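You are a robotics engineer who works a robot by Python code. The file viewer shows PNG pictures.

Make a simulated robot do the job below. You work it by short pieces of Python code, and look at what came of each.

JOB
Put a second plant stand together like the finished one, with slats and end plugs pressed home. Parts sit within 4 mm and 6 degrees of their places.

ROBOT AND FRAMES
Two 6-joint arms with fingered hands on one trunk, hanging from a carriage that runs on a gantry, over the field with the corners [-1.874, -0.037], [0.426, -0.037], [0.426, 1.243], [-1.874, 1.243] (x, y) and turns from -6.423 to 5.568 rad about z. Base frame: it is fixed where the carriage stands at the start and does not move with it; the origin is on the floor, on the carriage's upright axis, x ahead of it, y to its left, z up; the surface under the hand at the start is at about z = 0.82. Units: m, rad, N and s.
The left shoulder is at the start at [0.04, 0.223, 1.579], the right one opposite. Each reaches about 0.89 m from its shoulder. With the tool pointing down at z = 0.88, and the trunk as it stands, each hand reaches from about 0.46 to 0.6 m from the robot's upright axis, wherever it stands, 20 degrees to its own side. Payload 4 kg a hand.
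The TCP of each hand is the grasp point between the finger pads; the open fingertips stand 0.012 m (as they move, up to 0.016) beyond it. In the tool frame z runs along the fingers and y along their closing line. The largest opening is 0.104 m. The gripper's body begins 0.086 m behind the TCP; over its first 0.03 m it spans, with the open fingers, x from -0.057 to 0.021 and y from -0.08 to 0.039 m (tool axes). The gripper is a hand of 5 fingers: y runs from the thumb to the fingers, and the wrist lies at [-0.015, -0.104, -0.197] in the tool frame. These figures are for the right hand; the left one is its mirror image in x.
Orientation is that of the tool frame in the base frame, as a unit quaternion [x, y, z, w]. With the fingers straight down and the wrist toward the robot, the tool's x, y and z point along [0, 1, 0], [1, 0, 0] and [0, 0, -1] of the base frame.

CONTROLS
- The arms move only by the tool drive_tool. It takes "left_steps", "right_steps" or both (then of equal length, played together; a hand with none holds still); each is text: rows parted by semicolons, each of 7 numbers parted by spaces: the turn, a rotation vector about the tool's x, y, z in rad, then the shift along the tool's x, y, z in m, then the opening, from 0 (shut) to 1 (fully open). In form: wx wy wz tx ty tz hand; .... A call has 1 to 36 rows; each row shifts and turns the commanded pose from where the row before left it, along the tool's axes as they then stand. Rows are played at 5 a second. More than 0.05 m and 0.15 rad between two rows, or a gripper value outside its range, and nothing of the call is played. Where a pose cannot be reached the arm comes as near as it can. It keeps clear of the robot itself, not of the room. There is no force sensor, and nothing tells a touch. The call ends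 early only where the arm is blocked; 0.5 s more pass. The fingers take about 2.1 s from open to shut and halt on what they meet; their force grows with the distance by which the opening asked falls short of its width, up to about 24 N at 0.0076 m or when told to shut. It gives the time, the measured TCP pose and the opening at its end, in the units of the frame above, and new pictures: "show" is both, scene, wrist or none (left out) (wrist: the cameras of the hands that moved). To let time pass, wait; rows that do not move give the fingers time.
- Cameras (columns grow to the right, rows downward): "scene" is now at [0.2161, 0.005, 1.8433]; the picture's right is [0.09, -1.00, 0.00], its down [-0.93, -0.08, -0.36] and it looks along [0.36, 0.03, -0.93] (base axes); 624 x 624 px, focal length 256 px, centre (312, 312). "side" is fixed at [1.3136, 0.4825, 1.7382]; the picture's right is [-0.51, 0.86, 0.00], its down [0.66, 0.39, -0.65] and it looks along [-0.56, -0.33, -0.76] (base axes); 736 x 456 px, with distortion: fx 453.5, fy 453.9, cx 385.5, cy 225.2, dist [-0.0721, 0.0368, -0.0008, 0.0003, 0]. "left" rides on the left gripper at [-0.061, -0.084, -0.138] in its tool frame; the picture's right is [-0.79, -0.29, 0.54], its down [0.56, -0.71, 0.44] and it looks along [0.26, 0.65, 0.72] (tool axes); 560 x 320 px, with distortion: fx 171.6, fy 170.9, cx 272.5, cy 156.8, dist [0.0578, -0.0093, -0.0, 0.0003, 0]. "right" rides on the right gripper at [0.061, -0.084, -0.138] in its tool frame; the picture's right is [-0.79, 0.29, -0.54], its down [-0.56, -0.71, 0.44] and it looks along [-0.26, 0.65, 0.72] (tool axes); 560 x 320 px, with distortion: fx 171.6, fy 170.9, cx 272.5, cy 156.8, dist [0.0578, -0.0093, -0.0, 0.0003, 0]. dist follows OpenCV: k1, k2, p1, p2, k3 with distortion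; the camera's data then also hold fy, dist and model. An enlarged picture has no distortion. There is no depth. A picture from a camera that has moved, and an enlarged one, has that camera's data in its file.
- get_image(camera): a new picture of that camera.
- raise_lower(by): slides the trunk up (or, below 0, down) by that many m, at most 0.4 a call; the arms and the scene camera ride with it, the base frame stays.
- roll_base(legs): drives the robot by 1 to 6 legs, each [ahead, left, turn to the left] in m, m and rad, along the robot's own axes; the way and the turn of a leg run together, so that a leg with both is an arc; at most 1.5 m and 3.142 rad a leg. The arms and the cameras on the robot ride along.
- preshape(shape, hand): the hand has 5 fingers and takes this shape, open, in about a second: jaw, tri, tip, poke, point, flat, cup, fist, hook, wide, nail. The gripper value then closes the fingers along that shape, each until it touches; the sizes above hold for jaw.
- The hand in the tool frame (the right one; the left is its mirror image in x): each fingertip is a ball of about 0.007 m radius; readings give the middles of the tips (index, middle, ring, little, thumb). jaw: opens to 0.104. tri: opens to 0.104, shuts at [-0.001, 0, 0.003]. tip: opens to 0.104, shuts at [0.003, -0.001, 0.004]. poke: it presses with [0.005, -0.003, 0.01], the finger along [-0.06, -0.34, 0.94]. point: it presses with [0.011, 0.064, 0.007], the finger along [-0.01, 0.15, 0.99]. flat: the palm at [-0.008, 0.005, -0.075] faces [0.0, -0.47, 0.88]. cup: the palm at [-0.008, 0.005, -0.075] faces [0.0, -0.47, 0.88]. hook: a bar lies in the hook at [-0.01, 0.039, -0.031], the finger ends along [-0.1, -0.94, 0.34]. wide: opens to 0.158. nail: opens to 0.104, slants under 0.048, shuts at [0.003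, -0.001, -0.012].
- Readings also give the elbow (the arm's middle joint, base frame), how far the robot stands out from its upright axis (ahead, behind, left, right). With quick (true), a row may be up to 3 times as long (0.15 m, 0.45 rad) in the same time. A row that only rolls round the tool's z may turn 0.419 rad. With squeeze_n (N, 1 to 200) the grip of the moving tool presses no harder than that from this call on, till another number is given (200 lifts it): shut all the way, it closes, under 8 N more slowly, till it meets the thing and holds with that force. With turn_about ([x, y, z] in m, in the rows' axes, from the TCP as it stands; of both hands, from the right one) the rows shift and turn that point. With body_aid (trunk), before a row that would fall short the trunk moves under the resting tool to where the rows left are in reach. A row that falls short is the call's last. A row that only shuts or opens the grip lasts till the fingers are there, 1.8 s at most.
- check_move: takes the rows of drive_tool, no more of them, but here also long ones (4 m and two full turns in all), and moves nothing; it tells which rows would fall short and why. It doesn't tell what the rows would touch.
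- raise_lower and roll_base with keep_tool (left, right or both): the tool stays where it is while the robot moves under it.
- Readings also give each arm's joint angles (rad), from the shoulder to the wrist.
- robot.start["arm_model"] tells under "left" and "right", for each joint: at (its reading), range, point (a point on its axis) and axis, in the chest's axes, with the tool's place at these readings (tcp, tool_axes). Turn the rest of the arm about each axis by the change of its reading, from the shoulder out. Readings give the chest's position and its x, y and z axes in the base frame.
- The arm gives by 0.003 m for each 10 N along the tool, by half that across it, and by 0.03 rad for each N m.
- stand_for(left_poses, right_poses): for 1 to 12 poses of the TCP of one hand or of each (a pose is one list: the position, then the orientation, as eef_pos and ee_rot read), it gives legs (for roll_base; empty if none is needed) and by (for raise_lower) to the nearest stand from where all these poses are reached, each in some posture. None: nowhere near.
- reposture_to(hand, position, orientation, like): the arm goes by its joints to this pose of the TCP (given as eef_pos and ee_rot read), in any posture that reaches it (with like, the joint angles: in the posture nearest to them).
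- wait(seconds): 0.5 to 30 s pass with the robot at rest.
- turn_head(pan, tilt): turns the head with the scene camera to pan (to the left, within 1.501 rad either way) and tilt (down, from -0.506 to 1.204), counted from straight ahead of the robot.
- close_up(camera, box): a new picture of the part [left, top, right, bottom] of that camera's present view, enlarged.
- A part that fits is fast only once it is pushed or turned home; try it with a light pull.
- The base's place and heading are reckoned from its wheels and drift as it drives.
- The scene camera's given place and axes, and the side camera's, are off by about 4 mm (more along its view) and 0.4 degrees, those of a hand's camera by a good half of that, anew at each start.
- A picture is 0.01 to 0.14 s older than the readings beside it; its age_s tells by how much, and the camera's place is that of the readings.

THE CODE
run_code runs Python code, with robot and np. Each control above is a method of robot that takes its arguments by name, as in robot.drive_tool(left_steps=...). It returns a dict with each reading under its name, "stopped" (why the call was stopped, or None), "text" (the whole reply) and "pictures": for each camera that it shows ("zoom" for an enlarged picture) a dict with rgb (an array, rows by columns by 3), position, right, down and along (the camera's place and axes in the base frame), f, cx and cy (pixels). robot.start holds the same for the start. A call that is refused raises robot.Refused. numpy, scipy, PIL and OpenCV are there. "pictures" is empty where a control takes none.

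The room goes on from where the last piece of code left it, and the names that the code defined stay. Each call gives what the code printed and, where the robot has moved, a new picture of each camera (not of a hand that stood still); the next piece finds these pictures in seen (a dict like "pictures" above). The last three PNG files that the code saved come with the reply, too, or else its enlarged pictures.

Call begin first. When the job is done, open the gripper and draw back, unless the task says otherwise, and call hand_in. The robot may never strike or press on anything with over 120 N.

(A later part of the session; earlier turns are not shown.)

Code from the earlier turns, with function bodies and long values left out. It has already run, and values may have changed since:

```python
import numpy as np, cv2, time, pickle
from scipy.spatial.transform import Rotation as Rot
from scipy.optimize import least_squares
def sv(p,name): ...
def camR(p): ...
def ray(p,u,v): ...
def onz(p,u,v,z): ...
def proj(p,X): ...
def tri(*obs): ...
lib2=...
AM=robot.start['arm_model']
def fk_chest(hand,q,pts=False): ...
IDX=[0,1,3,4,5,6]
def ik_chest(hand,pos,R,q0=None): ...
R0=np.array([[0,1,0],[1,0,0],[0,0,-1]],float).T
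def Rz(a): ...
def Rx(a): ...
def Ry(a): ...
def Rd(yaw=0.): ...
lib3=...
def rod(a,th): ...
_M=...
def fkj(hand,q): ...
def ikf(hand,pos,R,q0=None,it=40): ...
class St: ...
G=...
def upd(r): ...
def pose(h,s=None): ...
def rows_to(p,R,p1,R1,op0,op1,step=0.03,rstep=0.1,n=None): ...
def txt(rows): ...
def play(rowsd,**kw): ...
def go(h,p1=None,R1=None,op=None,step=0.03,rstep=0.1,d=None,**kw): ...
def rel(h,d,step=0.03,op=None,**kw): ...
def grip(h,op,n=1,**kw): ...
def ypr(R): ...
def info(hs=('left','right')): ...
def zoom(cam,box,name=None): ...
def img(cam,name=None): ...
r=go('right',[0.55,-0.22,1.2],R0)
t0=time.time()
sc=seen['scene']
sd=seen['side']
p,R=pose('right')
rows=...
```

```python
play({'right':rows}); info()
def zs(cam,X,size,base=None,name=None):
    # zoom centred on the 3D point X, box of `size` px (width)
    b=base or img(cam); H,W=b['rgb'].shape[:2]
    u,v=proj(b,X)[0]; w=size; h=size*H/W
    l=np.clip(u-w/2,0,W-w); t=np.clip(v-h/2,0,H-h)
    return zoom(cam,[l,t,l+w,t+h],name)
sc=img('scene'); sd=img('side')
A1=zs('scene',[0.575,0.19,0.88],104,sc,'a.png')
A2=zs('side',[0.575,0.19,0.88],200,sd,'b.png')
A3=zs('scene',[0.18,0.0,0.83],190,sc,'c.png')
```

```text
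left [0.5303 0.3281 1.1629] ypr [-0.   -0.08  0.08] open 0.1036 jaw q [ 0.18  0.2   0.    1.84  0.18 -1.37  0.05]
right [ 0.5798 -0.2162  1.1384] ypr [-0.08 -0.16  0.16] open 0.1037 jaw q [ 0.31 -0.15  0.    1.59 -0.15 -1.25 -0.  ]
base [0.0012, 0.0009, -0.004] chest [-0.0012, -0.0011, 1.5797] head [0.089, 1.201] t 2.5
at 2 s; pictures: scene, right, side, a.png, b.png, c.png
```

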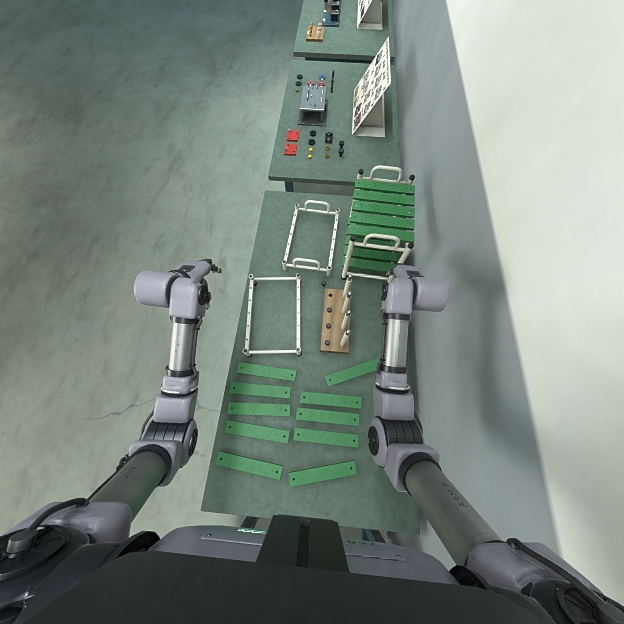

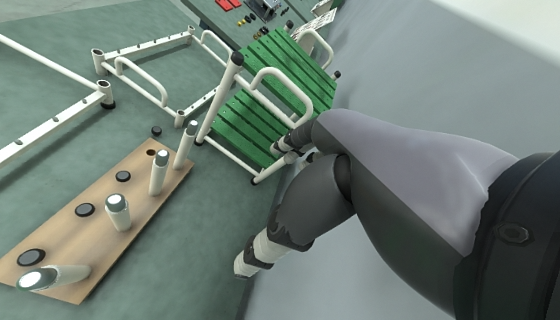

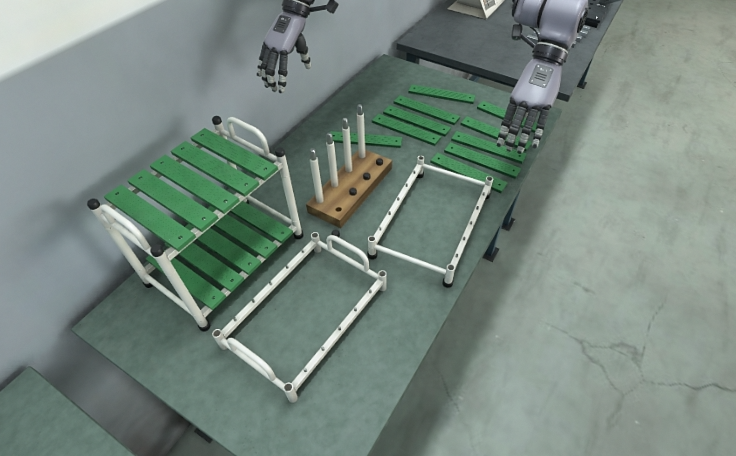

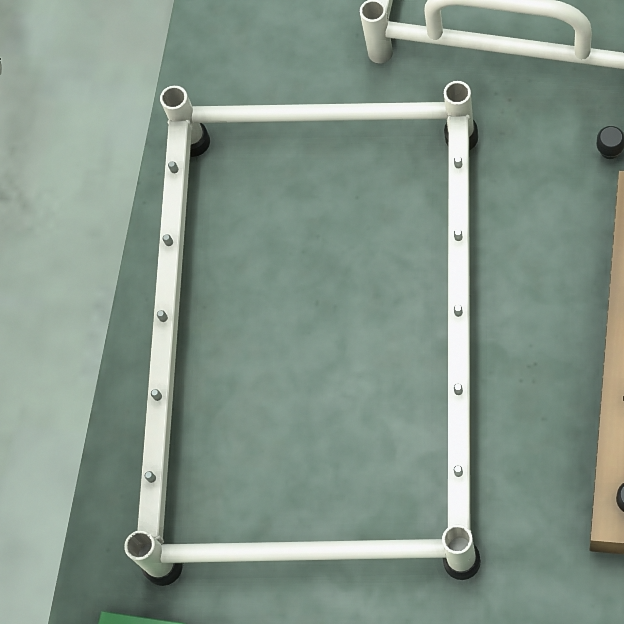

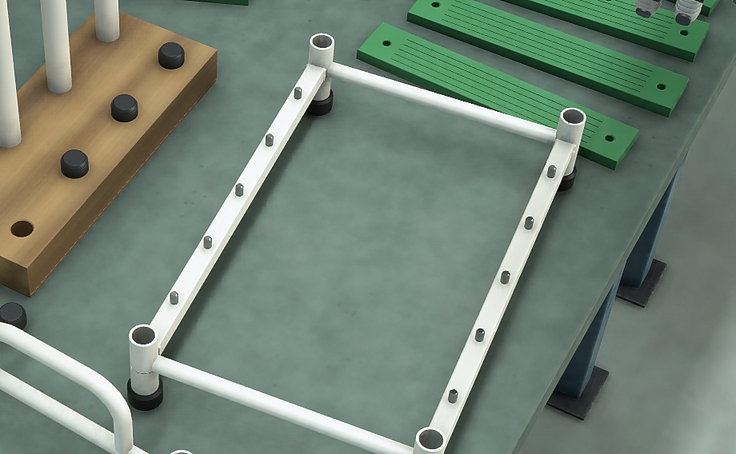

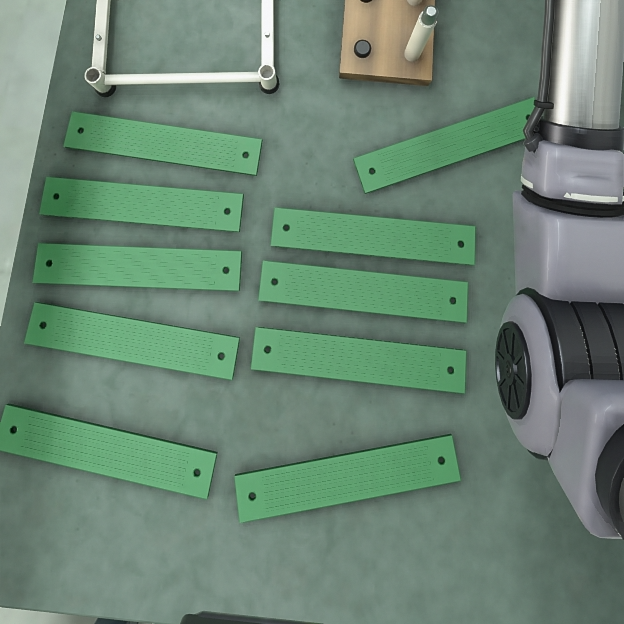

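```python
lib4 = r'''
from scipy.ndimage import map_coordinates, gaussian_filter
def rect(p,X,half,res,ax=None):
    n=int(round(half/res)); g=np.arange(-n,n+1)*res
    e1,e2=(np.array([0,-1.,0]),np.array([-1.,0,0])) if ax is None else ax   # picture right=-y, down=-x
    A,B=np.meshgrid(g,g); P=np.array(X)+A[...,None]*e1+B[...,None]*e2
    uv=proj(p,P.reshape(-1,3)).reshape(2*n+1,2*n+1,2).astype(np.float32)
    im=cv2.remap(p['rgb'],uv[...,0]-PXO,uv[...,1]-PXO,cv2.INTER_CUBIC,borderMode=cv2.BORDER_CONSTANT)
    return im,n,e1,e2
PXO=0.0
def inview(p,X,m=8):
    c=(np.array(X)-p['position'])@camR(p)
    if c[2]<0.03: return False
    if np.hypot(c[0],c[1])/c[2]>2.0: return False
    u,v=proj(p,X)[0]; H,W=p['rgb'].shape[:2]
    return m<u<W-m and m<v<H-m
def circ(p,X,r,search=0.008,sign=1,ax=None,chan=None):
    res=r/24; half=r*1.4+search
    im,n,e1,e2=rect(p,X,half,res,ax)
    g=im.astype(np.float32).mean(2) if chan is None else im[...,chan].astype(np.float32)
    g=gaussian_filter(np.log(g+15),1.3)
    gy,gx=np.gradient(g); mag=np.hypot(gx,gy); k=1/(mag+0.02); 
    R=r/res; m=int(R*1.3); yy,xx=np.mgrid[-m:m+1,-m:m+1]; rr=np.hypot(xx,yy)+1e-6
    w=np.exp(-0.5*((rr-R)/(0.07*R))**2); w/=w.sum()
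    sc=sign*(cv2.filter2D((gx*k).astype(np.float32),-1,(w*xx/rr).astype(np.float32))+cv2.filter2D((gy*k).astype(np.float32),-1,(w*yy/rr).astype(np.float32)))
    Y,Xx=np.mgrid[0:2*n+1,0:2*n+1]; sc[np.hypot(Y-n,Xx-n)>search/res]=-9
    cy,cx=np.unravel_index(sc.argmax(),sc.shape); score=sc.max(); c=np.array([cx,cy],float); Rr=R
    th=np.linspace(0,2*np.pi,72,endpoint=False); D=np.stack([np.cos(th),np.sin(th)],1)
    gl=gaussian_filter((im.astype(np.float32).mean(2) if chan is None else im[...,chan].astype(np.float32)),1.0)
    for it,wd in enumerate([0.2,0.12,0.12]):
        s=np.linspace(Rr*(1-wd),Rr*(1+wd),41)
        pts=c[None,None]+s[None,:,None]*D[:,None]
        pr=map_coordinates(gl,[pts[...,1],pts[...,0]],order=1,mode='nearest'); d=sign*np.gradient(pr,axis=1)
        j=d.argmax(1); st=d.max(1); ww=np.clip(d-0.6*st[:,None],0,None)*(np.abs(np.arange(41)[None]-j[:,None])<10)
        rad=(ww*s).sum(1)/(ww.sum(1)+1e-9); ok=(j>0)&(j<40)&(st>0.15*np.percentile(st,75))&(st>0)
        if ok.sum()<20: return dict(ok=False,score=score,im=im,rms=9,frac=0,r=0,X=np.array(X),uv=proj(p,X)[0])
        E=(c+rad[:,None]*D)[ok]
        f=least_squares(lambda x:np.linalg.norm(E-x[:2],axis=1)-x[2],[*c,Rr],loss='cauchy',f_scale=0.5)
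        c=f.x[:2]; Rr=f.x[2]
    inl=np.abs(f.fun)<1.2
    Xc=np.array(X)+(c[0]-n)*res*e1+(c[1]-n)*res*e2
    vis=im.copy(); cv2.circle(vis,(int(c[0]*16),int(c[1]*16)),int(Rr*16),(255,0,0),1,cv2.LINE_AA,4)
    h=int(R*1.8); vis=cv2.getRectSubPix(vis,(2*h,2*h),(float(c[0]),float(c[1])))
    frac=inl.sum()/72
    return dict(ok=bool(frac>0.55 and abs(Rr/R-1)<0.2 and score>0.2),score=float(score),frac=frac,r=Rr*res,rms=float(np.sqrt(np.mean(f.fun[inl]**2))*res) if inl.any() else 9,X=Xc,uv=proj(p,Xc)[0],im=vis)
def montage(ims,name='m.png',w=90,cols=10,labels=None):
    if not len(ims): ims=[np.zeros((8,8,3),np.uint8)]
    rows=(len(ims)+cols-1)//cols; M=np.zeros((rows*w,min(cols,len(ims))*w,3),np.uint8)
    for i,im in enumerate(ims):
        t=cv2.resize(im,(w,w),interpolation=cv2.INTER_AREA if im.shape[0]>w else cv2.INTER_CUBIC)
        if labels: cv2.putText(t,str(labels[i]),(2,11),0,0.38,(255,255,0),1,cv2.LINE_AA)
        M[i//cols*w:i//cols*w+w,i%cols*w:i%cols*w+w]=t
    sv(M,name)
def zs(cam,X,size,base=None,name=None):
    b=base or img(cam); H,W=b['rgb'].shape[:2]
    u,v=proj(b,X)[0]; w=size; h=size*H/W
    l=np.clip(u-w/2,0,W-w); t=np.clip(v-h/2,0,H-h)
    return zoom(cam,[l,t,l+w,t+h],name)
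'''
open('/workdir/lib4.py','w').write(lib4); exec(lib4)
LM={}
px={'s0':((80,130),(245,154)),'s1':((56,196),(227,211)),'s2':((49,263),(226,270)),'s3':((43,325),(221,356)),'s4':((13,429),(197,472)),
's5':((372,170),(526,117)),'s6':((286,227),(461,244)),'s7':((274,282),(453,300)),'s8':((267,350),(451,370)),'s9':((252,496),(441,461))}
ims=[]
for k,(a,b) in px.items():
    for s,uv in zip('LR',(a,b)):
        c=circ(A3,onz(A3,*uv,0.832),0.004,0.004); LM[k+s]=c['X']; ims.append(c['im']); print(k+s,c['ok'],c['X'],'%.2f %.2f r %.2f'%(c['score'],c['frac'],c['r']*1e3))
    print('   len',np.linalg.norm(LM[k+'L']-LM[k+'R']))
LM.update({'Bnr':[0.4271,0.0764,0.8896],'Bnl':[0.4072,0.2744,0.889],'Bfr':[0.745,0.1099,0.890],'Bfl':[0.7249,0.3082,0.8899],'Tnr':[0.7985,-0.0181,0.8817],'Tnl':[0.8123,0.1795,0.8819],'Tfr':[1.1181,-0.0387,0.8812],'Tfl':[1.1302,0.1596,0.881]})
for k in ['Bnr','Bnl','Bfr','Bfl']:
    for p in (A1,A2):
        c=circ(p,LM[k],0.008,0.004); ims.append(c['im']); print(k,c['ok'],c['X'],'%.2f %.2f r %.2f'%(c['score'],c['frac'],c['r']*1e3))
montage(ims)
```

```text
s0L True [0.3515 0.2935 0.832 ] 0.73 0.71 r 3.50
s0R True [0.3407 0.0951 0.832 ] 0.77 0.79 r 3.79
   len 0.19864919675429837
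s1L True [0.2746 0.3075 0.832 ] 0.71 0.85 r 3.34
s1R True [0.2758 0.1087 0.832 ] 0.78 0.88 r 3.68
   len 0.19882252752179433
s2L True [0.2025 0.3011 0.832 ] 0.76 0.85 r 3.58
s2R True [0.2129 0.1022 0.832 ] 0.78 0.86 r 3.69
   len 0.19918282696418807
s3L True [0.1391 0.2949 0.832 ] 0.76 0.72 r 3.65
s3R True [0.1261 0.0963 0.832 ] 0.79 0.86 r 3.81
   len 0.1990710508629072
s4L True [0.0371 0.3052 0.832 ] 0.76 0.81 r 3.47
s4R True [0.0156 0.1072 0.832 ] 0.76 0.57 r 3.54
   len 0.19911479041437113
s5L True [ 0.3356 -0.0541  0.832 ] 0.78 0.64 r 3.78
s5R False [ 0.414  -0.2375  0.832 ] 0.54 0.47 r 4.24
   len 0.19944553959296418
s6L True [0.2641 0.0392 0.832 ] 0.79 0.75 r 3.78
s6R True [ 0.2641 -0.1593  0.832 ] 0.78 0.75 r 3.77
   len 0.198577494512342
s7L True [0.2058 0.0466 0.832 ] 0.77 0.79 r 3.68
s7R True [ 0.2042 -0.1523  0.832 ] 0.76 0.74 r 3.73
   len 0.1988842209476838
s8L True [0.1371 0.047  0.832 ] 0.80 0.61 r 3.78
s8R True [ 0.1347 -0.1517  0.832 ] 0.77 0.90 r 3.68
   len 0.19874312829103793
s9L True [-0.0001  0.0479  0.832 ] 0.79 0.68 r 3.64
s9R True [ 0.0492 -0.1447  0.832 ] 0.79 0.89 r 3.69
   len 0.19877175158164034
Bnr True [0.4286 0.0767 0.8896] 0.60 1.00 r 7.67
Bnr True [0.4269 0.0758 0.8896] 0.60 1.00 r 7.55
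Bnl True [0.4071 0.2752 0.889 ] 0.60 1.00 r 7.67
Bnl True [0.406  0.2746 0.889 ] 0.62 0.99 r 7.63
Bfr True [0.7455 0.1114 0.89  ] 0.57 1.00 r 7.55
Bfr True [0.7452 0.1094 0.89  ] 0.65 1.00 r 7.57
Bfl True [0.724  0.3096 0.8899] 0.58 1.00 r 7.56
Bfl True [0.7247 0.3082 0.8899] 0.64 1.00 r 7.59
at 2 s; pictures: m.png
```

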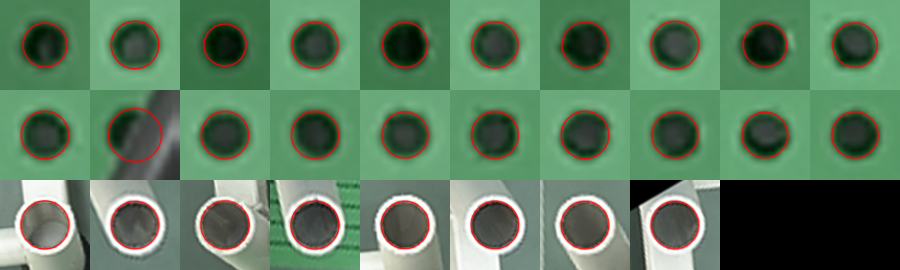

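```python
lib5 = r'''
PXO=0.5
def lmr(k): return 0.0037 if k[0]=='s' else 0.0077
def cover(b,pts,size):
    H,W=b['rgb'].shape[:2]; w=size; h=size*H/W
    todo={k:proj(b,X)[0] for k,X in pts.items() if inview(b,X,4)}; out=[]
    while todo:
        U=np.array(list(todo.values())); best=None; mg=0.10*h
        for l in U[:,0]-mg:
            for t in U[:,1]-mg:
                ins=(U[:,0]>=l+mg-1e-6)&(U[:,0]<=l+w-mg)&(U[:,1]>=t+mg-1e-6)&(U[:,1]<=t+h-mg)
                if best is None or ins.sum()>best.sum(): best=ins
        ks=[k for k,i in zip(todo,best) if i]; c=(U[best].min(0)+U[best].max(0))/2
        l=np.clip(c[0]-w/2,0,W-w); t=np.clip(c[1]-h/2,0,H-h); out.append(([l,t,l+w,t+h],ks))
        for k in ks: del todo[k]
    return out
if 'OBS' not in globals(): OBS=[]; G.stand=0; G.view=0
def observe(cam,keys=None,size=None,maxz=5,search=0.009,minn=1):
    size=size or {'scene':130,'side':180}.get(cam,200)
    b=img(cam); keys=keys or list(LM); n=0; G.view+=1; ims=[]
    for box,ks in cover(b,{k:LM[k] for k in keys},size)[:maxz]:
        if len(ks)<minn: break
        p=zoom(cam,box)
        for k in ks:
            o,d=p['position'],np.array(LM[k])-p['position']
            if -d[2]/np.linalg.norm(d)<0.35: continue
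            c=circ(p,LM[k],lmr(k),search)
            if c['ok'] and inview(p,c['X'],6):
                Rc=camR(p); v=(c['X']-p['position'])@Rc
                OBS.append(dict(cam=cam,stand=G.stand,view=G.view,k=k,pos=np.array(p['position']),R=Rc,xy=v[:2]/v[2],f=p['f'],frac=c['frac'],r=c['r'],base=np.array(G.s['robot x, y, heading']))); n+=1; ims.append(c['im'])
    return n,ims
'''
open('/workdir/lib5.py','w').write(lib5); exec(lib5)
LM={k:np.array(v,float) for k,v in LM.items()}
t0=time.time()
n,i1=observe('scene',maxz=6); print(n)
n,i2=observe('side',maxz=8); print(n, time.time()-t0)
montage(i1+i2,w=60,cols=14)
def reach(h,p,R,q0=None):
    C=np.array(G.s['chest axes'],float).T; c=np.array(G.s['chest position'],float)
    q,e,mg=ikf(h,C.T@(np.array(p)-c),C.T@R,G.s[h+'_joint angles'] if q0 is None else q0)
    return q,e,mg
for P,R in [([0.45,0.33,1.0],Rd(0)),([0.40,0.25,0.98],Rd(-0.7)),([0.30,0.30,0.95],Rd(0.6)),([0.30,0.27,0.93],Rd(-1.3)),([0.5,0.3,1.0],Rd(1.2)),([0.45,0.3,1.0],Rx(0.3)@Rd(-0.3)),([0.35,0.3,0.97],Ry(0.3)@Rd(0.))]:
    print(P,reach('left',P,R))
```

```text
27
26 16.799564599990845
[0.45, 0.33, 1.0] (array([-0.0928,  0.1698,  0.    ,  1.6235,  0.1622, -0.8843,  0.0115]), np.float64(1.1840989224840942e-05), np.float64(0.5711855997971453))
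[0.4, 0.25, 0.98] (array([-0.1421,  0.1512,  0.    ,  1.6996,  0.5958, -1.0709, -0.7994]), np.float64(2.8459330858695833e-06), np.float64(0.55261778550479))
[0.3, 0.3, 0.95] (array([-0.4492, -0.0639,  0.    ,  1.65  , -0.6001, -0.7172,  0.9179]), np.float64(4.707465923447042e-05), np.float64(0.3375146240628308))
[0.3, 0.27, 0.93] (array([-0.2238,  0.2876,  0.    ,  1.6069,  0.9403, -1.2512, -1.4604]), np.float64(8.79603215894696e-07), np.float64(0.6890075503530617))
[0.5, 0.3, 1.0] (array([ 0.2181, -0.1262,  0.    ,  1.1416, -0.7818, -1.2149,  1.4426]), np.float64(5.521620261720024e-07), np.float64(0.2752661910305607))
[0.45, 0.3, 1.0] (array([-0.0656,  0.0016,  0.    ,  1.6122, -0.0808, -0.9342, -0.3671]), np.float64(2.0320492812326834e-05), np.float64(0.4030148038515143))
[0.35, 0.3, 0.97] (array([-0.1978,  0.0922,  0.    ,  1.7086,  0.0858, -1.1646,  0.0139]), np.float64(9.23593506370024e-05), np.float64(0.4936090829684073))
at 2 s; pictures: m.png
```

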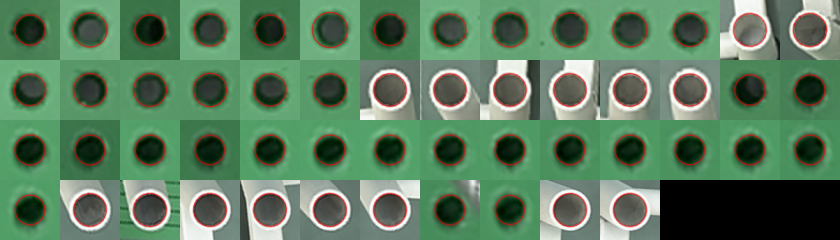

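```python
ims=[]
for P,R in [([0.45,0.33,1.0],Rd(0)),([0.40,0.25,0.98],Rd(-0.7)),([0.30,0.27,0.94],Rd(-1.3)),([0.22,0.3,0.93],Ry(0.2)@Rd(-0.3)),([0.30,0.30,0.95],Rd(0.6)),([0.5,0.32,1.0],Rd(1.1)),([0.56,0.3,0.97],Rx(0.25)@Rd(-0.3))]:
    r=go('left',P,R,step=0.04,rstep=0.14)
    p,Rm=pose('left'); 
    n,i=observe('left',maxz=4); ims+=i
    print(P,(p-P)*1e3,Rot.from_matrix(Rm@R.T).as_rotvec(),n,G.s['chest position'], 'short' in r['text'])
montage(ims,w=50,cols=18)
```

```text
[0.45, 0.33, 1.0] [ 1.2 -0.8 -0.6] [ 0.0014 -0.0014  0.    ] 5 [-0.0011, -0.0011, 1.5798] False
[0.4, 0.25, 0.98] [-3.3 -1.6  0.5] [-0.0035  0.0028  0.0002] 7 [-0.0011, -0.001, 1.5797] False
[0.3, 0.27, 0.94] [0.5 1.3 0.6] [-0.0057 -0.0028 -0.004 ] 11 [-0.0013, -0.001, 1.5797] False
[0.22, 0.3, 0.93] [0.7 1.  1.3] [0.006  0.0028 0.0112] 10 [-0.0011, -0.001, 1.5797] False
[0.3, 0.3, 0.95] [ 0.  -2.3 -0.5] [-0.0035  0.0019 -0.0102] 5 [-0.0012, -0.0011, 1.5798] False
[0.5, 0.32, 1.0] [ 1.5  1.5 -0.1] [-0.0015  0.0024  0.0046] 2 [-0.0014, -0.0011, 1.5797] False
[0.56, 0.3, 0.97] [-1.   0.6  1.3] [ 0.0063 -0.003   0.0005] 2 [-0.0012, -0.0011, 1.5797] False
at 15 s; pictures: scene, left, side, m.png
```

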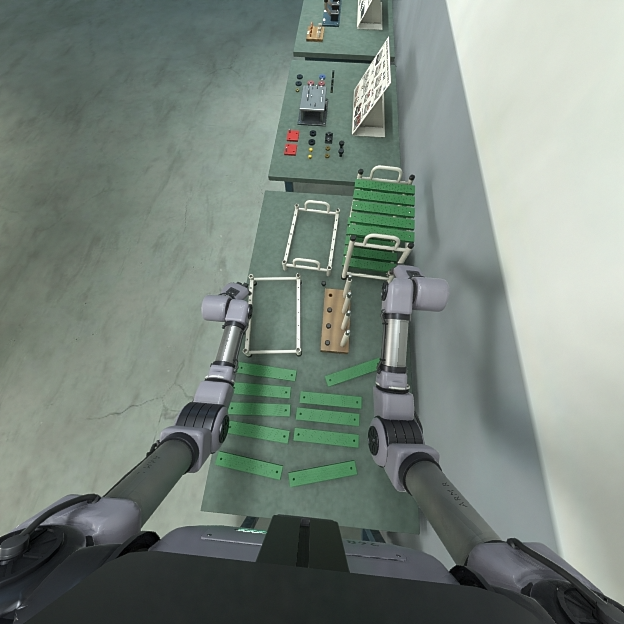

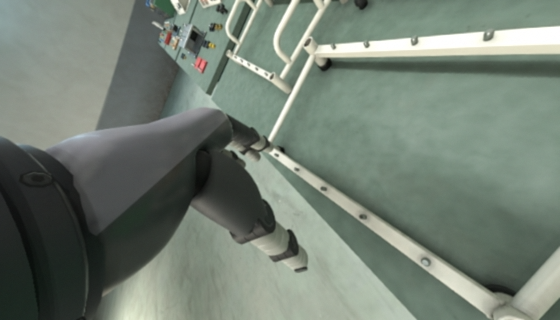

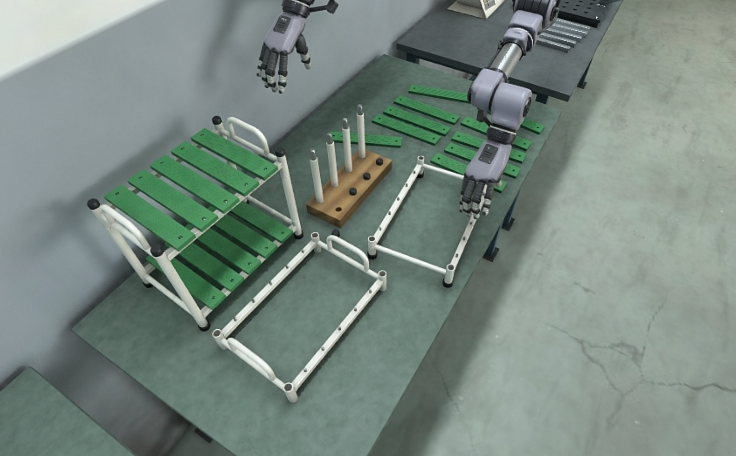

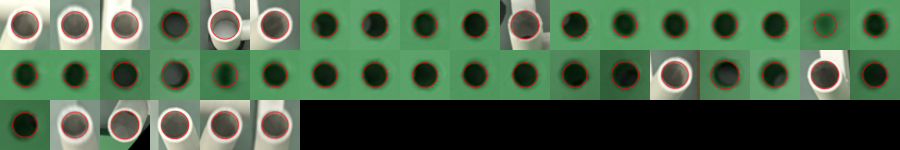

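```python
go('left',[0.45,0.36,1.15],R0,step=0.04)
r=upd(robot.roll_base(legs=[[0.0,0.45,0]])); G.stand+=1; info()
r=upd(robot.turn_head(pan=-0.6,tilt=1.15)); 
n,i1=observe('scene',maxz=6,search=0.015); print(n)
montage(i1,w=50,cols=18)
```

```text
left [0.4473 0.8096 1.1497] ypr [-0.32  0.16 -0.16] open 0.1038 jaw q [-0.1   0.42  0.    2.05  0.32 -1.28  0.19]
right [0.5788 0.2361 1.1382] ypr [-0.08 -0.08  0.08] open 0.1037 jaw q [ 0.31 -0.15  0.    1.59 -0.15 -1.25 -0.  ]
base [-0.0002, 0.4504, -0.002] chest [0.0, 0.4504, 1.5795] head [0.089, 1.201] t 19.7
20
at 21 s; pictures: scene, right, left, side, m.png
```

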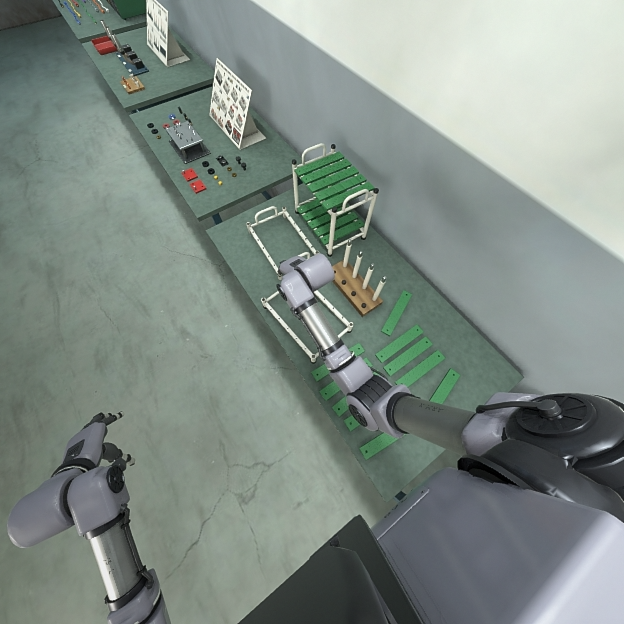

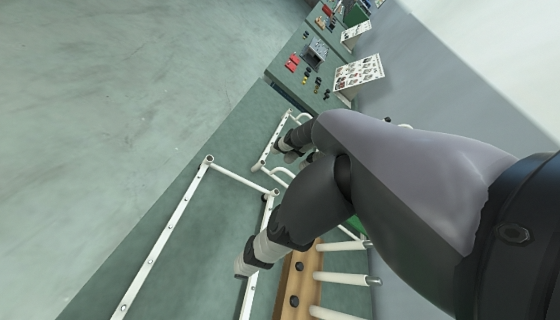

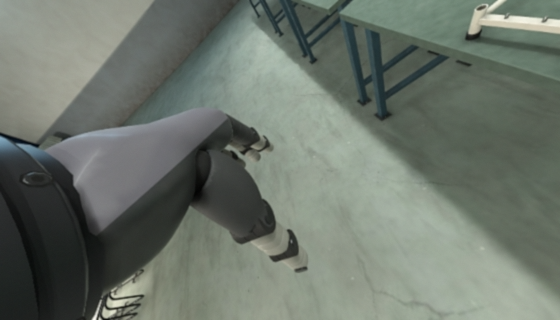

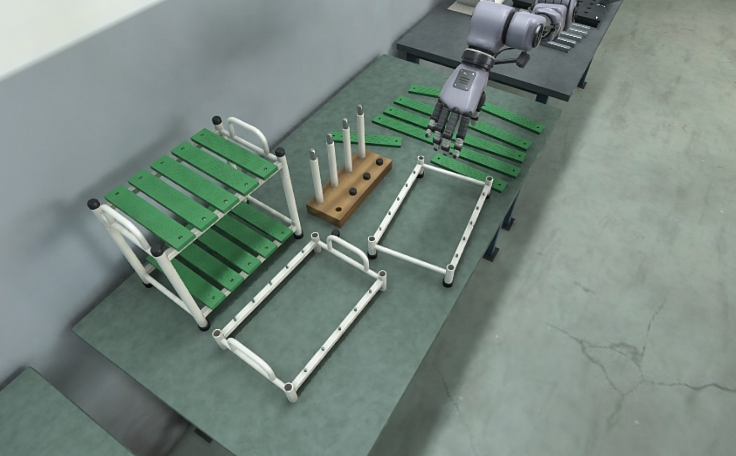

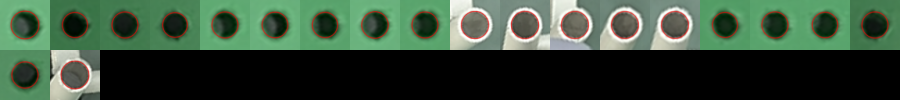

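```python
ims=[]
PL=[([0.56,0.16,0.98],Rd(0.1)),([0.42,0.14,0.97],Rd(0.7)),([0.30,0.16,0.94],Rd(1.3)),([0.25,0.12,0.93],Rd(0.6)),([0.20,0.10,0.92],Rd(0.0)),([0.2,0.08,0.93],Rd(-0.7)),([0.2,0.0,0.95],Rd(-1.2)),([0.25,0.05,0.95],Ry(0.2)@Rd(0.)),([0.36,0.12,0.95],Rx(-0.25)@Rd(0.2))]
q=None
for P,R in PL:
    q,e,mg=reach('right',P,R,q); print(P,q.round(2),'%.4f %.2f'%(e,mg))
    if e>1e-3 or q[1]<-0.2: continue
    r=go('right',P,R,step=0.04,rstep=0.14)
    p0,_=pose('right'); upd(robot.wait(seconds=0.5))
    p,Rm=pose('right'); 
    n,i=observe('right',maxz=4,search=0.012); ims+=i
    print('   ',(p0-P)*1e3,(p-P)*1e3,Rot.from_matrix(Rm@R.T).as_rotvec(),n,G.s['chest position'], 'short' in r['text'])
montage(ims,w=50,cols=18)
```

```text
[0.56, 0.16, 0.98] [ 0.26  0.06  0.    1.17  0.17 -0.8  -0.17] 0.0001 0.46
    [ 1.  -4.3  1.1] [ 1.2 -4.   1.5] [-0.0045  0.004  -0.0038] 2 [0.0, 0.4507, 1.5795] False
[0.42, 0.14, 0.97] [-0.07  0.3   0.    1.56  0.77 -1.02 -0.86] 0.0000 0.70
    [ 0.2 -0.6 -1. ] [ 0.2 -0.4 -1. ] [ 0.0036 -0.0017  0.0035] 5 [0.0, 0.4507, 1.5795] False
[0.3, 0.16, 0.94] [-0.24  0.35  0.    1.63  1.   -1.25 -1.45] 0.0001 0.75
    [-2.9  0.9  0.6] [-3.   0.8  0.7] [ 0.004  -0.0005  0.    ] 9 [0.0, 0.4507, 1.5795] False
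[0.25, 0.12, 0.93] [-0.55  0.4   0.    1.76  0.86 -0.68 -0.83] 0.0000 0.60
    [ 2.1  0.2 -0.4] [ 2.2  0.2 -0.5] [ 0.0018 -0.0009  0.0032] 10 [0.0, 0.4507, 1.5795] False
[0.2, 0.1, 0.92] [-0.7   0.24  0.    1.71  0.15 -0.35  0.1 ] 0.0000 0.45
    [-0.7 -0.9 -1.7] [-0.5 -0.9 -1.6] [-0.0113  0.0028  0.0028] 13 [0.0, 0.4507, 1.5795] False
[0.2, 0.08, 0.93] [-0.68  0.14  0.    1.63 -0.66 -0.58  1.31] 0.0000 0.48
    [1.4 1.2 1.1] [1.6 1.5 1. ] [ 0.0052 -0.0064 -0.0035] 9 [0.0, 0.4507, 1.5795] False
[0.2, 0.0, 0.95] [-0.62  0.27  0.    1.66 -0.52 -0.95  1.66] 0.0000 0.54
    [-2.6 -2.8  0. ] [-2.4 -3.2  0.1] [-0.002  -0.0004  0.0032] 10 [0.0, 0.4507, 1.5795] False
[0.25, 0.05, 0.95] [-0.55  0.43  0.    1.77  0.34 -0.76  0.12] 0.0000 0.60
    [ 1.5  2.1 -0.6] [ 1.4  1.2 -0.7] [-0.0032  0.0012 -0.0039] 12 [0.0, 0.4507, 1.5795] False
[0.36, 0.12, 0.95] [-0.31  0.09  0.    1.64 -0.05 -0.71 -0.2 ] 0.0000 0.49
    [0.3 1.4 0.5] [0.8 1.6 0.6] [ 0.0041  0.0063 -0.0037] 9 [0.0, 0.4507, 1.5795] False
at 40 s; pictures: scene, right, side, m.png
```

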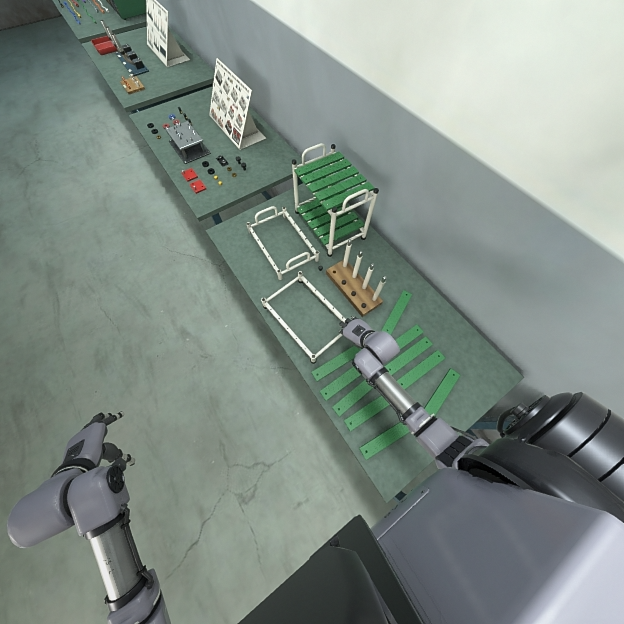

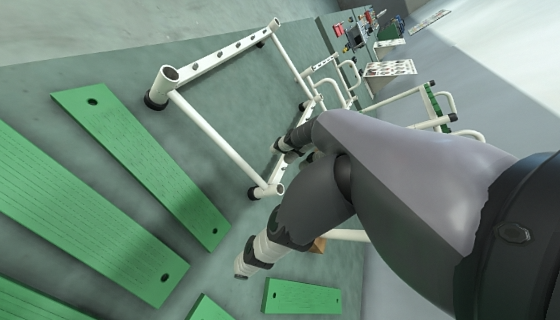

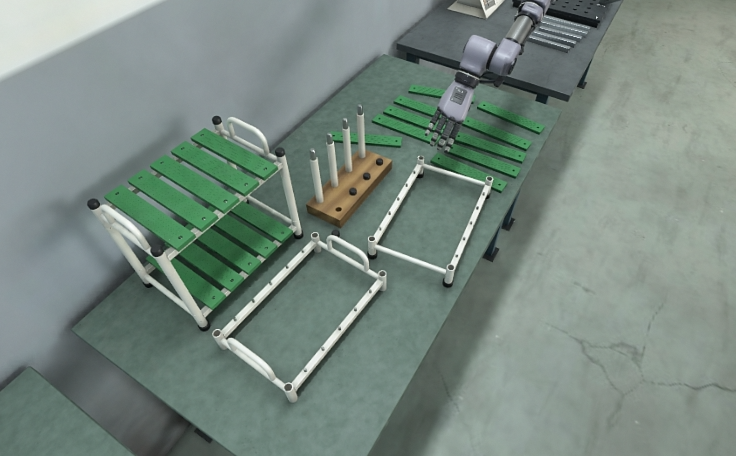

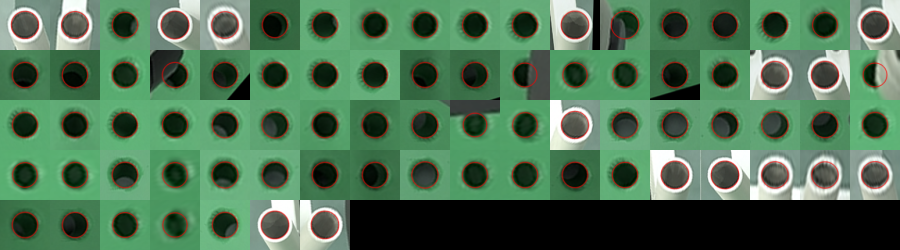

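```python
ims=[]
for pan,tilt in [(-0.2,1.2),(-1.0,0.9),(-0.6,0.7)]:
    upd(robot.turn_head(pan=pan,tilt=tilt)); n,i=observe('scene',maxz=5,search=0.012); print(n); ims+=i
n,i=observe('side',maxz=8); print(n)
lib6 = r'''
CAMS=['scene','side','right','left']
def T2(x,y,th,c=(0,0)):
    R=Rz(th); c=np.array([c[0],c[1],0.]); return R,np.array([x,y,0.])+c-R@c
def solve_ba(obs,viewsig=(0.0005,0.0012),verbose=True):
    ks=sorted({o['k'] for o in obs}); st=sorted({o['stand'] for o in obs if o['cam']!='side'}); vs=sorted({o['view'] for o in obs if o['cam']!='side'})
    nk=len(ks); x0=np.r_[np.concatenate([LM[k] for k in ks]),np.zeros(24),np.zeros(3*len(st)),np.zeros(6*len(vs)),np.zeros(4)]
    ki=np.array([ks.index(o['k']) for o in obs]); ci=np.array([CAMS.index(o['cam']) for o in obs])
    si=np.array([st.index(o['stand']) if o['cam']!='side' else -1 for o in obs]); vi=np.array([vs.index(o['view']) if o['cam']!='side' else -1 for o in obs])
    POS=np.array([o['pos'] for o in obs]); RR=np.array([o['R'] for o in obs]); XY=np.array([o['xy'] for o in obs]); F=np.array([o['f'] for o in obs])
    sl=[i for i,k in enumerate(ks) if k[0]=='s']
    def un(x):
        a=3*nk; b=a+24; c=b+3*len(st); d=c+6*len(vs)
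        return x[:a].reshape(-1,3),x[a:b].reshape(4,6),x[b:c].reshape(-1,3),x[c:d].reshape(-1,6),x[d:]
    def res(x,raw=False):
        L,C,S,V,Fs=un(x); X=L[ki]; S2=np.vstack([S,np.zeros(3)])[si]; V2=np.vstack([V,np.zeros(6)])[vi]
        # world -> reading frame
        X=X-np.c_[S2[:,:2],np.zeros(len(X))]; X=Rot.from_rotvec(np.c_[np.zeros((len(X),2)),-S2[:,2]]).apply(X)
        c=np.einsum('ni,nij->nj',X-POS,RR); c=c-C[ci,:3]-V2[:,:3]; c=Rot.from_rotvec(-(C[ci,3:]+V2[:,3:])).apply(c)
        e=c[:,:2]/c[:,2:]*(1+Fs[ci,None])-XY
        if raw: return e*c[:,2:]*1e3
        sig=np.sqrt((0.3/F)**2+(0.00012/c[:,2])**2)
        z=L[sl,2]
        return np.r_[(e/sig[:,None]).ravel(),(C/np.r_[[0.005]*3,[0.008]*3]).ravel(),S[0]/1e-5,(S[1:]/[0.02,0.02,0.03]).ravel(),(V/np.r_[[viewsig[0]]*3,[viewsig[1]]*3]).ravel(),(z-z.mean())/0.0001,Fs/FSIG]
    s=least_squares(res,x0,loss='soft_l1',f_scale=2,x_scale=0.001,max_nfev=40)
    L,C,S,V,Fs=un(s.x); e=res(s.x,True)
    if verbose:
        for i,c in enumerate(CAMS): print(c,'t',C[i,:3]*1e3,'r',np.degrees(C[i,3:]),'f',Fs[i],'med mm',np.median(np.linalg.norm(e[ci==i],axis=1)).round(3),(ci==i).sum())
        print('stands',S); print('view rms t',V[:,:3].std(0)*1e3,'r',V[:,3:].std(0),'cost',s.cost)
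    return dict(zip(ks,L)),dict(zip(CAMS,C)),dict(zip(st,S)),dict(zip(vs,V)),e
FSIG=0.002
'''
open('/workdir/lib6.py','w').write(lib6); exec(lib6)
good=[o for o in OBS if o['frac']>0.7]; print(len(OBS),len(good))
L,C,S,V,e=solve_ba(good)
for k in L: print(k,L[k])
for i in range(10): print(np.linalg.norm(L['s%dL'%i]-L['s%dR'%i]))
for v in V: print(v,[o['cam'] for o in good if o['view']==v][0],V[v]*1e3)
montage(ims[:18],w=30,cols=18)
```

```text
18
20
19
24
275 245
scene t [ 1.6756  1.6187 -1.2719] r [0.0316 0.0604 0.0368] f -0.000827835551479295 med mm 0.092 89
side t [-1.3717 -2.1924  0.6404] r [-0.1267 -0.0082 -0.2275] f -0.00040678916637333564 med mm 0.05 48
right t [-0.8972 -1.0518  4.6291] r [-0.0751  0.0097  0.1653] f -0.00013497120363889528 med mm 0.052 71
left t [3.2782 1.0195 0.5574] r [-0.1205 -0.0926 -0.0764] f 0.0004525345420060777 med mm 0.062 37
stands [[ 0.      0.      0.    ]
 [-0.0008  0.0014  0.0001]]
view rms t [0.5293 0.3973 0.5368] r [0.0009 0.0009 0.0003] cost 61.586046101480235
Bfl [0.7235 0.307  0.8877]
Bfr [0.7451 0.108  0.8877]
Bnl [0.405  0.2725 0.8877]
Bnr [0.4266 0.0736 0.8876]
Tfl [1.1325 0.1576 0.878 ]
Tfr [ 1.12   -0.0421  0.878 ]
Tnl [0.8129 0.1779 0.8778]
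Tnr [ 0.8003 -0.0219  0.8778]
s0L [0.3492 0.2916 0.8272]
s0R [0.3384 0.0917 0.8272]
s1L [0.272  0.3056 0.8272]
s1R [0.2732 0.1054 0.8272]
s2L [0.1996 0.299  0.8272]
s2R [0.21   0.099  0.8272]
s3L [0.136  0.293  0.8272]
s3R [0.1227 0.0932 0.8272]
s4L [0.0334 0.3035 0.8272]
s4R [0.0116 0.1046 0.8272]
s5L [ 0.333  -0.0582  0.8272]
s5R [ 0.4121 -0.2424  0.8272]
s6L [0.2614 0.0359 0.8272]
s6R [ 0.2613 -0.1643  0.8272]
s7L [0.2028 0.0433 0.8272]
s7R [ 0.2009 -0.1569  0.8272]
s8L [0.1336 0.0437 0.8272]
s8R [ 0.131  -0.1565  0.8272]
s9L [-0.0042  0.0448  0.8272]
s9R [ 0.0451 -0.1492  0.8272]
0.20020329894216596
0.20014093468650168
0.2002348846488583
0.20021583914498192
0.20007022465883362
0.2004637866132166
0.20019650721412854
0.20024951677333638
0.2001495099540552
0.20014291271305135
1 scene [ 0.0547  0.0515 -0.8712 -0.7005  0.218  -0.202 ]
3 left [ 0.3281  0.7287  0.0651 -1.502   0.4458 -0.3615]
4 left [-0.0025 -0.4223 -0.4225  0.4389  0.5298  0.3481]
5 left [ 0.2234 -0.0519  0.8824 -0.3261 -0.0514  0.0462]
6 left [-1.0779 -0.3643 -0.5233  2.4018 -1.7998 -0.3705]
7 left [-0.422  -0.1159  0.1251  0.1115 -0.7153  0.0343]
8 left [ 0.735  -0.2379 -0.2361  0.7039  1.4786  0.1162]
9 left [ 0.0336  0.6601  0.2445 -1.6629 -0.0739  0.1531]
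10 scene [ 0.0358 -0.0367  0.0305  0.3826  0.1409 -0.1633]
11 right [-0.4209 -0.327  -0.1866  0.7723 -0.9356 -0.1345]
12 right [ 0.157   0.6998  0.2424 -0.84    0.7029  0.0078]
13 right [ 0.8486  0.4729  0.11   -1.16    1.7997  0.1535]
14 right [-0.2805 -0.5256 -0.0433  0.7679 -0.5733 -0.0312]
15 right [ 0.3198 -0.0165 -0.3023  0.0376  0.0416 -0.0137]
16 right [-0.2598 -0.1599  0.4867  0.327  -0.5613  0.3946]
17 right [ 1.2932  0.3123  0.7902 -0.8774  1.4436 -0.001 ]
18 right [-0.5137  0.2671  0.0049 -0.1125 -0.2398  0.3849]
19 right [-0.6421 -0.7839 -1.6081  0.9911 -1.3473 -0.7162]
20 scene [ 0.3858  0.1025 -0.087  -0.0451  0.6261 -0.2391]
21 scene [-0.4182 -0.1941  0.4245  0.2967 -0.6864  0.3198]
22 scene [-0.0481  0.0902  0.3256  0.0577 -0.2818  0.302 ]
at 44 s; pictures: scene, side, m.png
```

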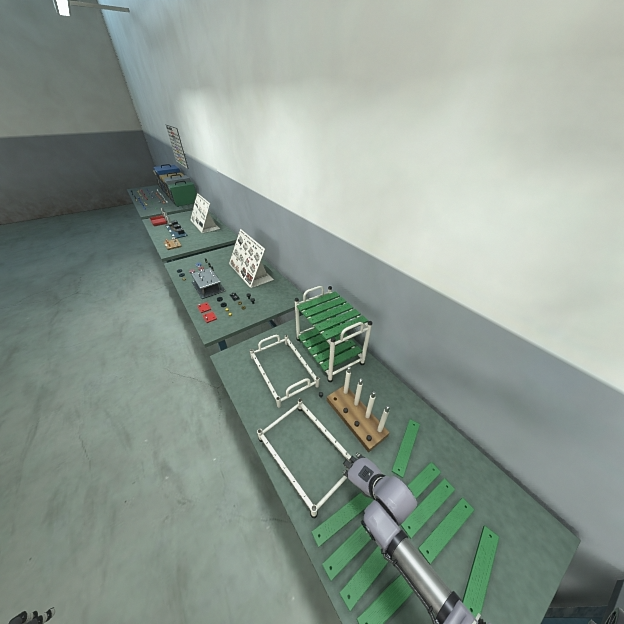

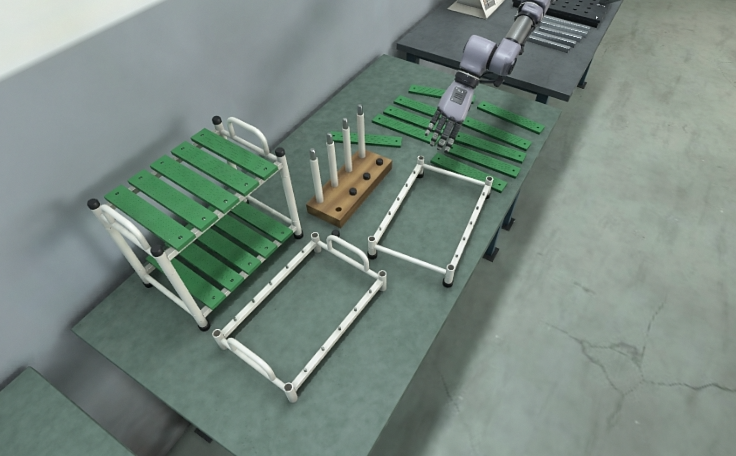

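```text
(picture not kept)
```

```python
LM.update(L); CAL=C; G.off=S[1].copy(); CAL['scene']=CAL['scene']
pickle.dump(dict(LM=LM,CAL=CAL,OBS=OBS),open('/workdir/cal.pkl','wb'))
lib7 = r'''
def r2w(p,R=None):
    Q=Rz(G.off[2]); pw=Q@np.array(p,float)+np.r_[G.off[:2],0]
    return pw if R is None else (pw,Q@R)
def w2r(p,R=None):
    Q=Rz(-G.off[2]); pr=Q@(np.array(p,float)-np.r_[G.off[:2],0])
    return pr if R is None else (pr,Q@R)
def setcam(p,pos,R):
    p['position']=pos; p['right'],p['down'],p['along']=R.T.copy(); return p
def fix(p,cam):
    p=dict(p); p['cam']=cam; R=camR(p); c=CAL[cam]
    pos=np.array(p['position'])+R@c[:3]; R=R@Rot.from_rotvec(c[3:]).as_matrix()
    if cam!='side': pos,R=r2w(pos,R)
    return setcam(p,pos,R)
def zoom(cam,box,name=None):
    p=fix(robot.close_up(camera=cam,box=[int(round(b)) for b in box])['pictures']['zoom'],cam)
    if name: sv(p,name)
    return p
def img(cam,name=None):
    p=fix(robot.get_image(camera=cam)['pictures'][cam],cam)
    if name: sv(p,name)
    return p
def pose(h,s=None):
    s=s or G.s
    return r2w(np.array(s[h+'_eef_pos'],float),Rot.from_quat(s[h+'_ee_rot']).as_matrix())
def reach(h,p,R,q0=None,chest=None):
    if chest is None:
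        C=np.array(G.s['chest axes'],float).T; c=np.array(G.s['chest position'],float); c,C=r2w(c,C)
    else: c=np.array(chest[:3],float); C=Rz(chest[3])
    return ikf(h,C.T@(np.array(p)-c),C.T@R,G.s[h+'_joint angles'] if q0 is None else q0)
def draw(p,polys,name=None,col=(255,0,0),im=None):
    im=p['rgb'].copy() if im is None else im
    for P in polys:
        P=np.atleast_2d(P); uv=proj(p,P)-PXO
        if np.abs(uv).max()>1e4: continue
        if len(P)==1: cv2.circle(im,tuple(int(x) for x in uv[0]*16),24,col,-1,cv2.LINE_AA,4)
        else: cv2.polylines(im,[(uv*16).astype(np.int32)],False,col,1,cv2.LINE_AA,4)
    if name: sv(im,name)
    return im
def ring(X,r,n=40):
    t=np.linspace(0,2*np.pi,n); return np.array(X)+r*np.c_[np.cos(t),np.sin(t),0*t]
def frame_of(pre):
    P=np.array([LM[pre+k] for k in ('nr','nl','fr','fl')]); c=P.mean(0)
    u=(P[2]+P[3]-P[0]-P[1]); v=(P[1]+P[3]-P[0]-P[2]); w=u+np.array([v[1],-v[0],0]); return c,np.arctan2(w[1],w[0])
'''
open('/workdir/lib7.py','w').write(lib7); exec(lib7)
cB,aB=frame_of('B'); cT,aT=frame_of('T'); print(cB,np.degrees(aB),cT,np.degrees(aT))
go('right',[0.47,0.13,0.93],Rd(0.1))
w1=zs('right',cB+Rz(aB)@[-0.08,0.1,-0.02],200,None,'a.png')
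s1=zs('side',cB+Rz(aB)@[-0.08,0.1,-0.02],123,None,'b.png')
s2=zs('side',LM['s0L'],123,None,'c.png')
```

```text
[0.5751 0.1903 0.8877] 6.186372807974021 [0.9664 0.0679 0.8779] -3.610295030240543
at 45 s; pictures: scene, right, side, a.png, b.png, c.png
```

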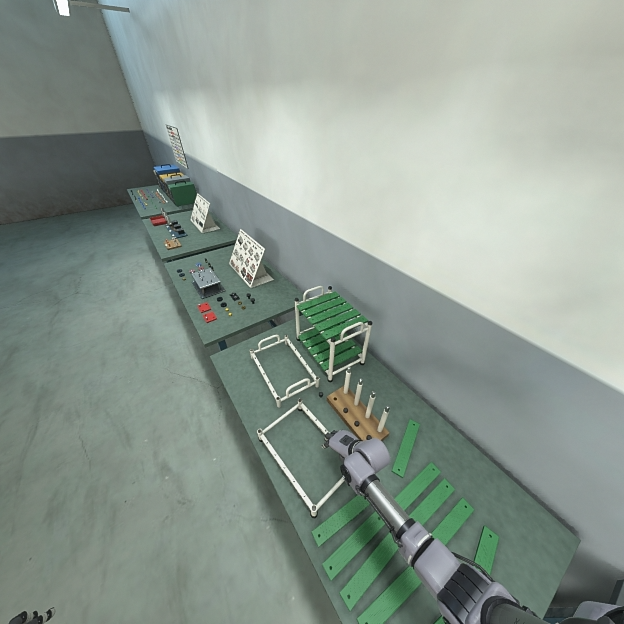

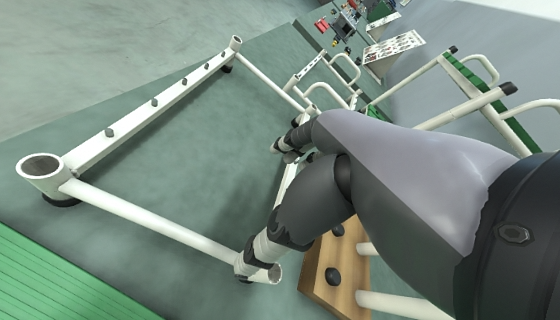

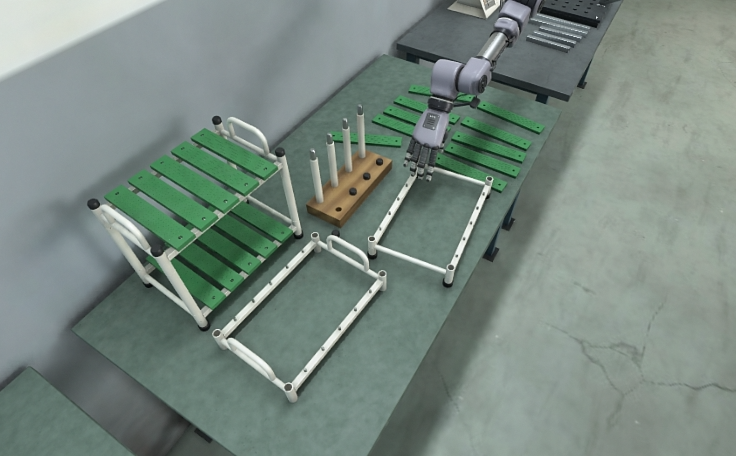

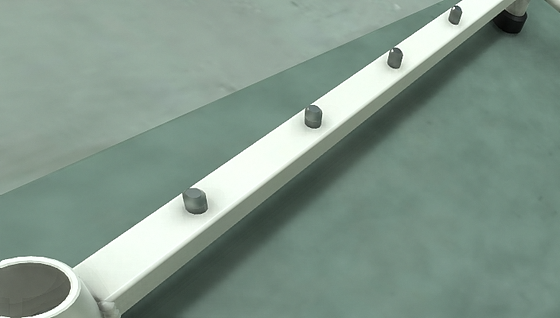

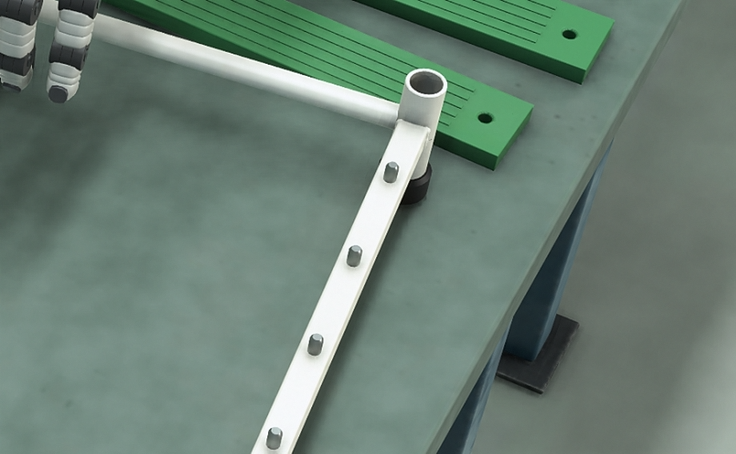

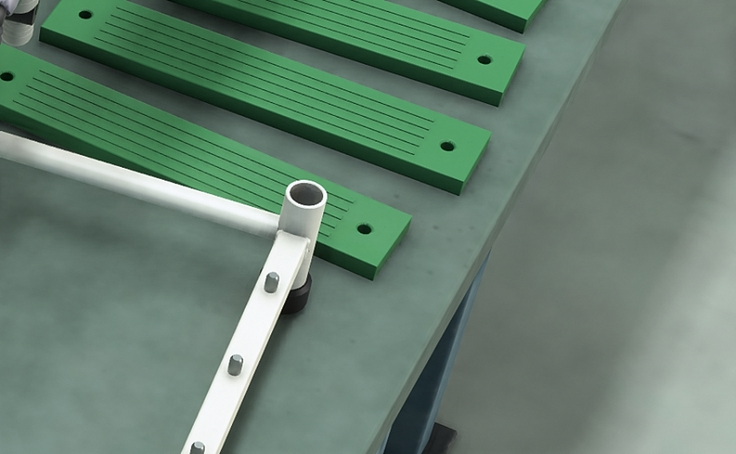

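```python
def loc(X,c=cB,a=aB): return Rz(-a)@(np.array(X)-c)
for a,b in [((193,193),(391.5,166)),((312.5,109),(354.5,250)),((394,51),(315.5,338.5)),((454,8),(274,432))]:
    X,e=tri((w1,*a),(s1,*b)); print(loc(X)*1e3,e*1e3)
zt=LM['s0L'][2]
c1=onz(s2,461.5,180,zt); c2=onz(s2,492,131.5,zt); print(c1,c2,np.linalg.norm(c1-c2),np.linalg.norm((c1+c2)/2-LM['s1L']))
for dz in [0.01,0.011,0.012]: print(dz,proj(s2,c1-[0,0,dz]))
def crop(im,uv,h,k):
    t=cv2.getRectSubPix(im,(2*h,2*h),(float(uv[0]),float(uv[1]))); return cv2.resize(t,None,fx=k,fy=k,interpolation=cv2.INTER_CUBIC)
def sub(p,uv,h,k,hh=None):
    hh=hh or h
    l=int(round(uv[0]-h)); t=int(round(uv[1]-hh)); q=dict(p); im=cv2.copyMakeBorder(p['rgb'],400,400,400,400,cv2.BORDER_CONSTANT)
    q['rgb']=cv2.resize(im[t+400:t+400+2*hh,l+400:l+400+2*h],None,fx=k,fy=k,interpolation=cv2.INTER_CUBIC)
    q['f']=p['f']*k; q['cx']=(p['cx']-l)*k; q['cy']=(p['cy']-t)*k
    if 'fy' in p: q['fy']=p['fy']*k
    return q
def pin(X,h=0.010): return [ring(X,0.003),ring(X+[0,0,h-0.003],0.003),ring(X+[0,0,h],0.0018)]
X0=cB+Rz(aB)@[-0.116,0.1,-0.0225]
polys=sum([pin(cB+Rz(aB)@[x,0.1,-0.0225]) for x in (-0.116,-0.058,0,0.058)],[])
a=draw(sub(w1,proj(w1,X0)[0],30,7),polys); b=draw(sub(s1,proj(s1,X0)[0],30,7),polys)
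sv(np.hstack([a,b]),'a.png'); sv(sub(s2,(465,165),45,5),'b.png')
```

```text
[-111.5595   99.974    -9.0919] 0.4889077969943348
[-55.7198 100.0289  -9.3886] 0.6064134067656887
[ -0.1583 100.2106  -9.7154] 0.8726390847205521
[ 55.5702 100.3574  -9.7715] 1.1770587502963674
[0.2919 0.32   0.8272] [0.2502 0.3209 0.8272] 0.041749223703174486 0.014906663691465382
0.01 [[457.0395 194.5728]]
0.011 [[456.5963 196.0208]]
0.012 [[456.1535 197.4672]]
at 45 s; pictures: a.png, b.png
```

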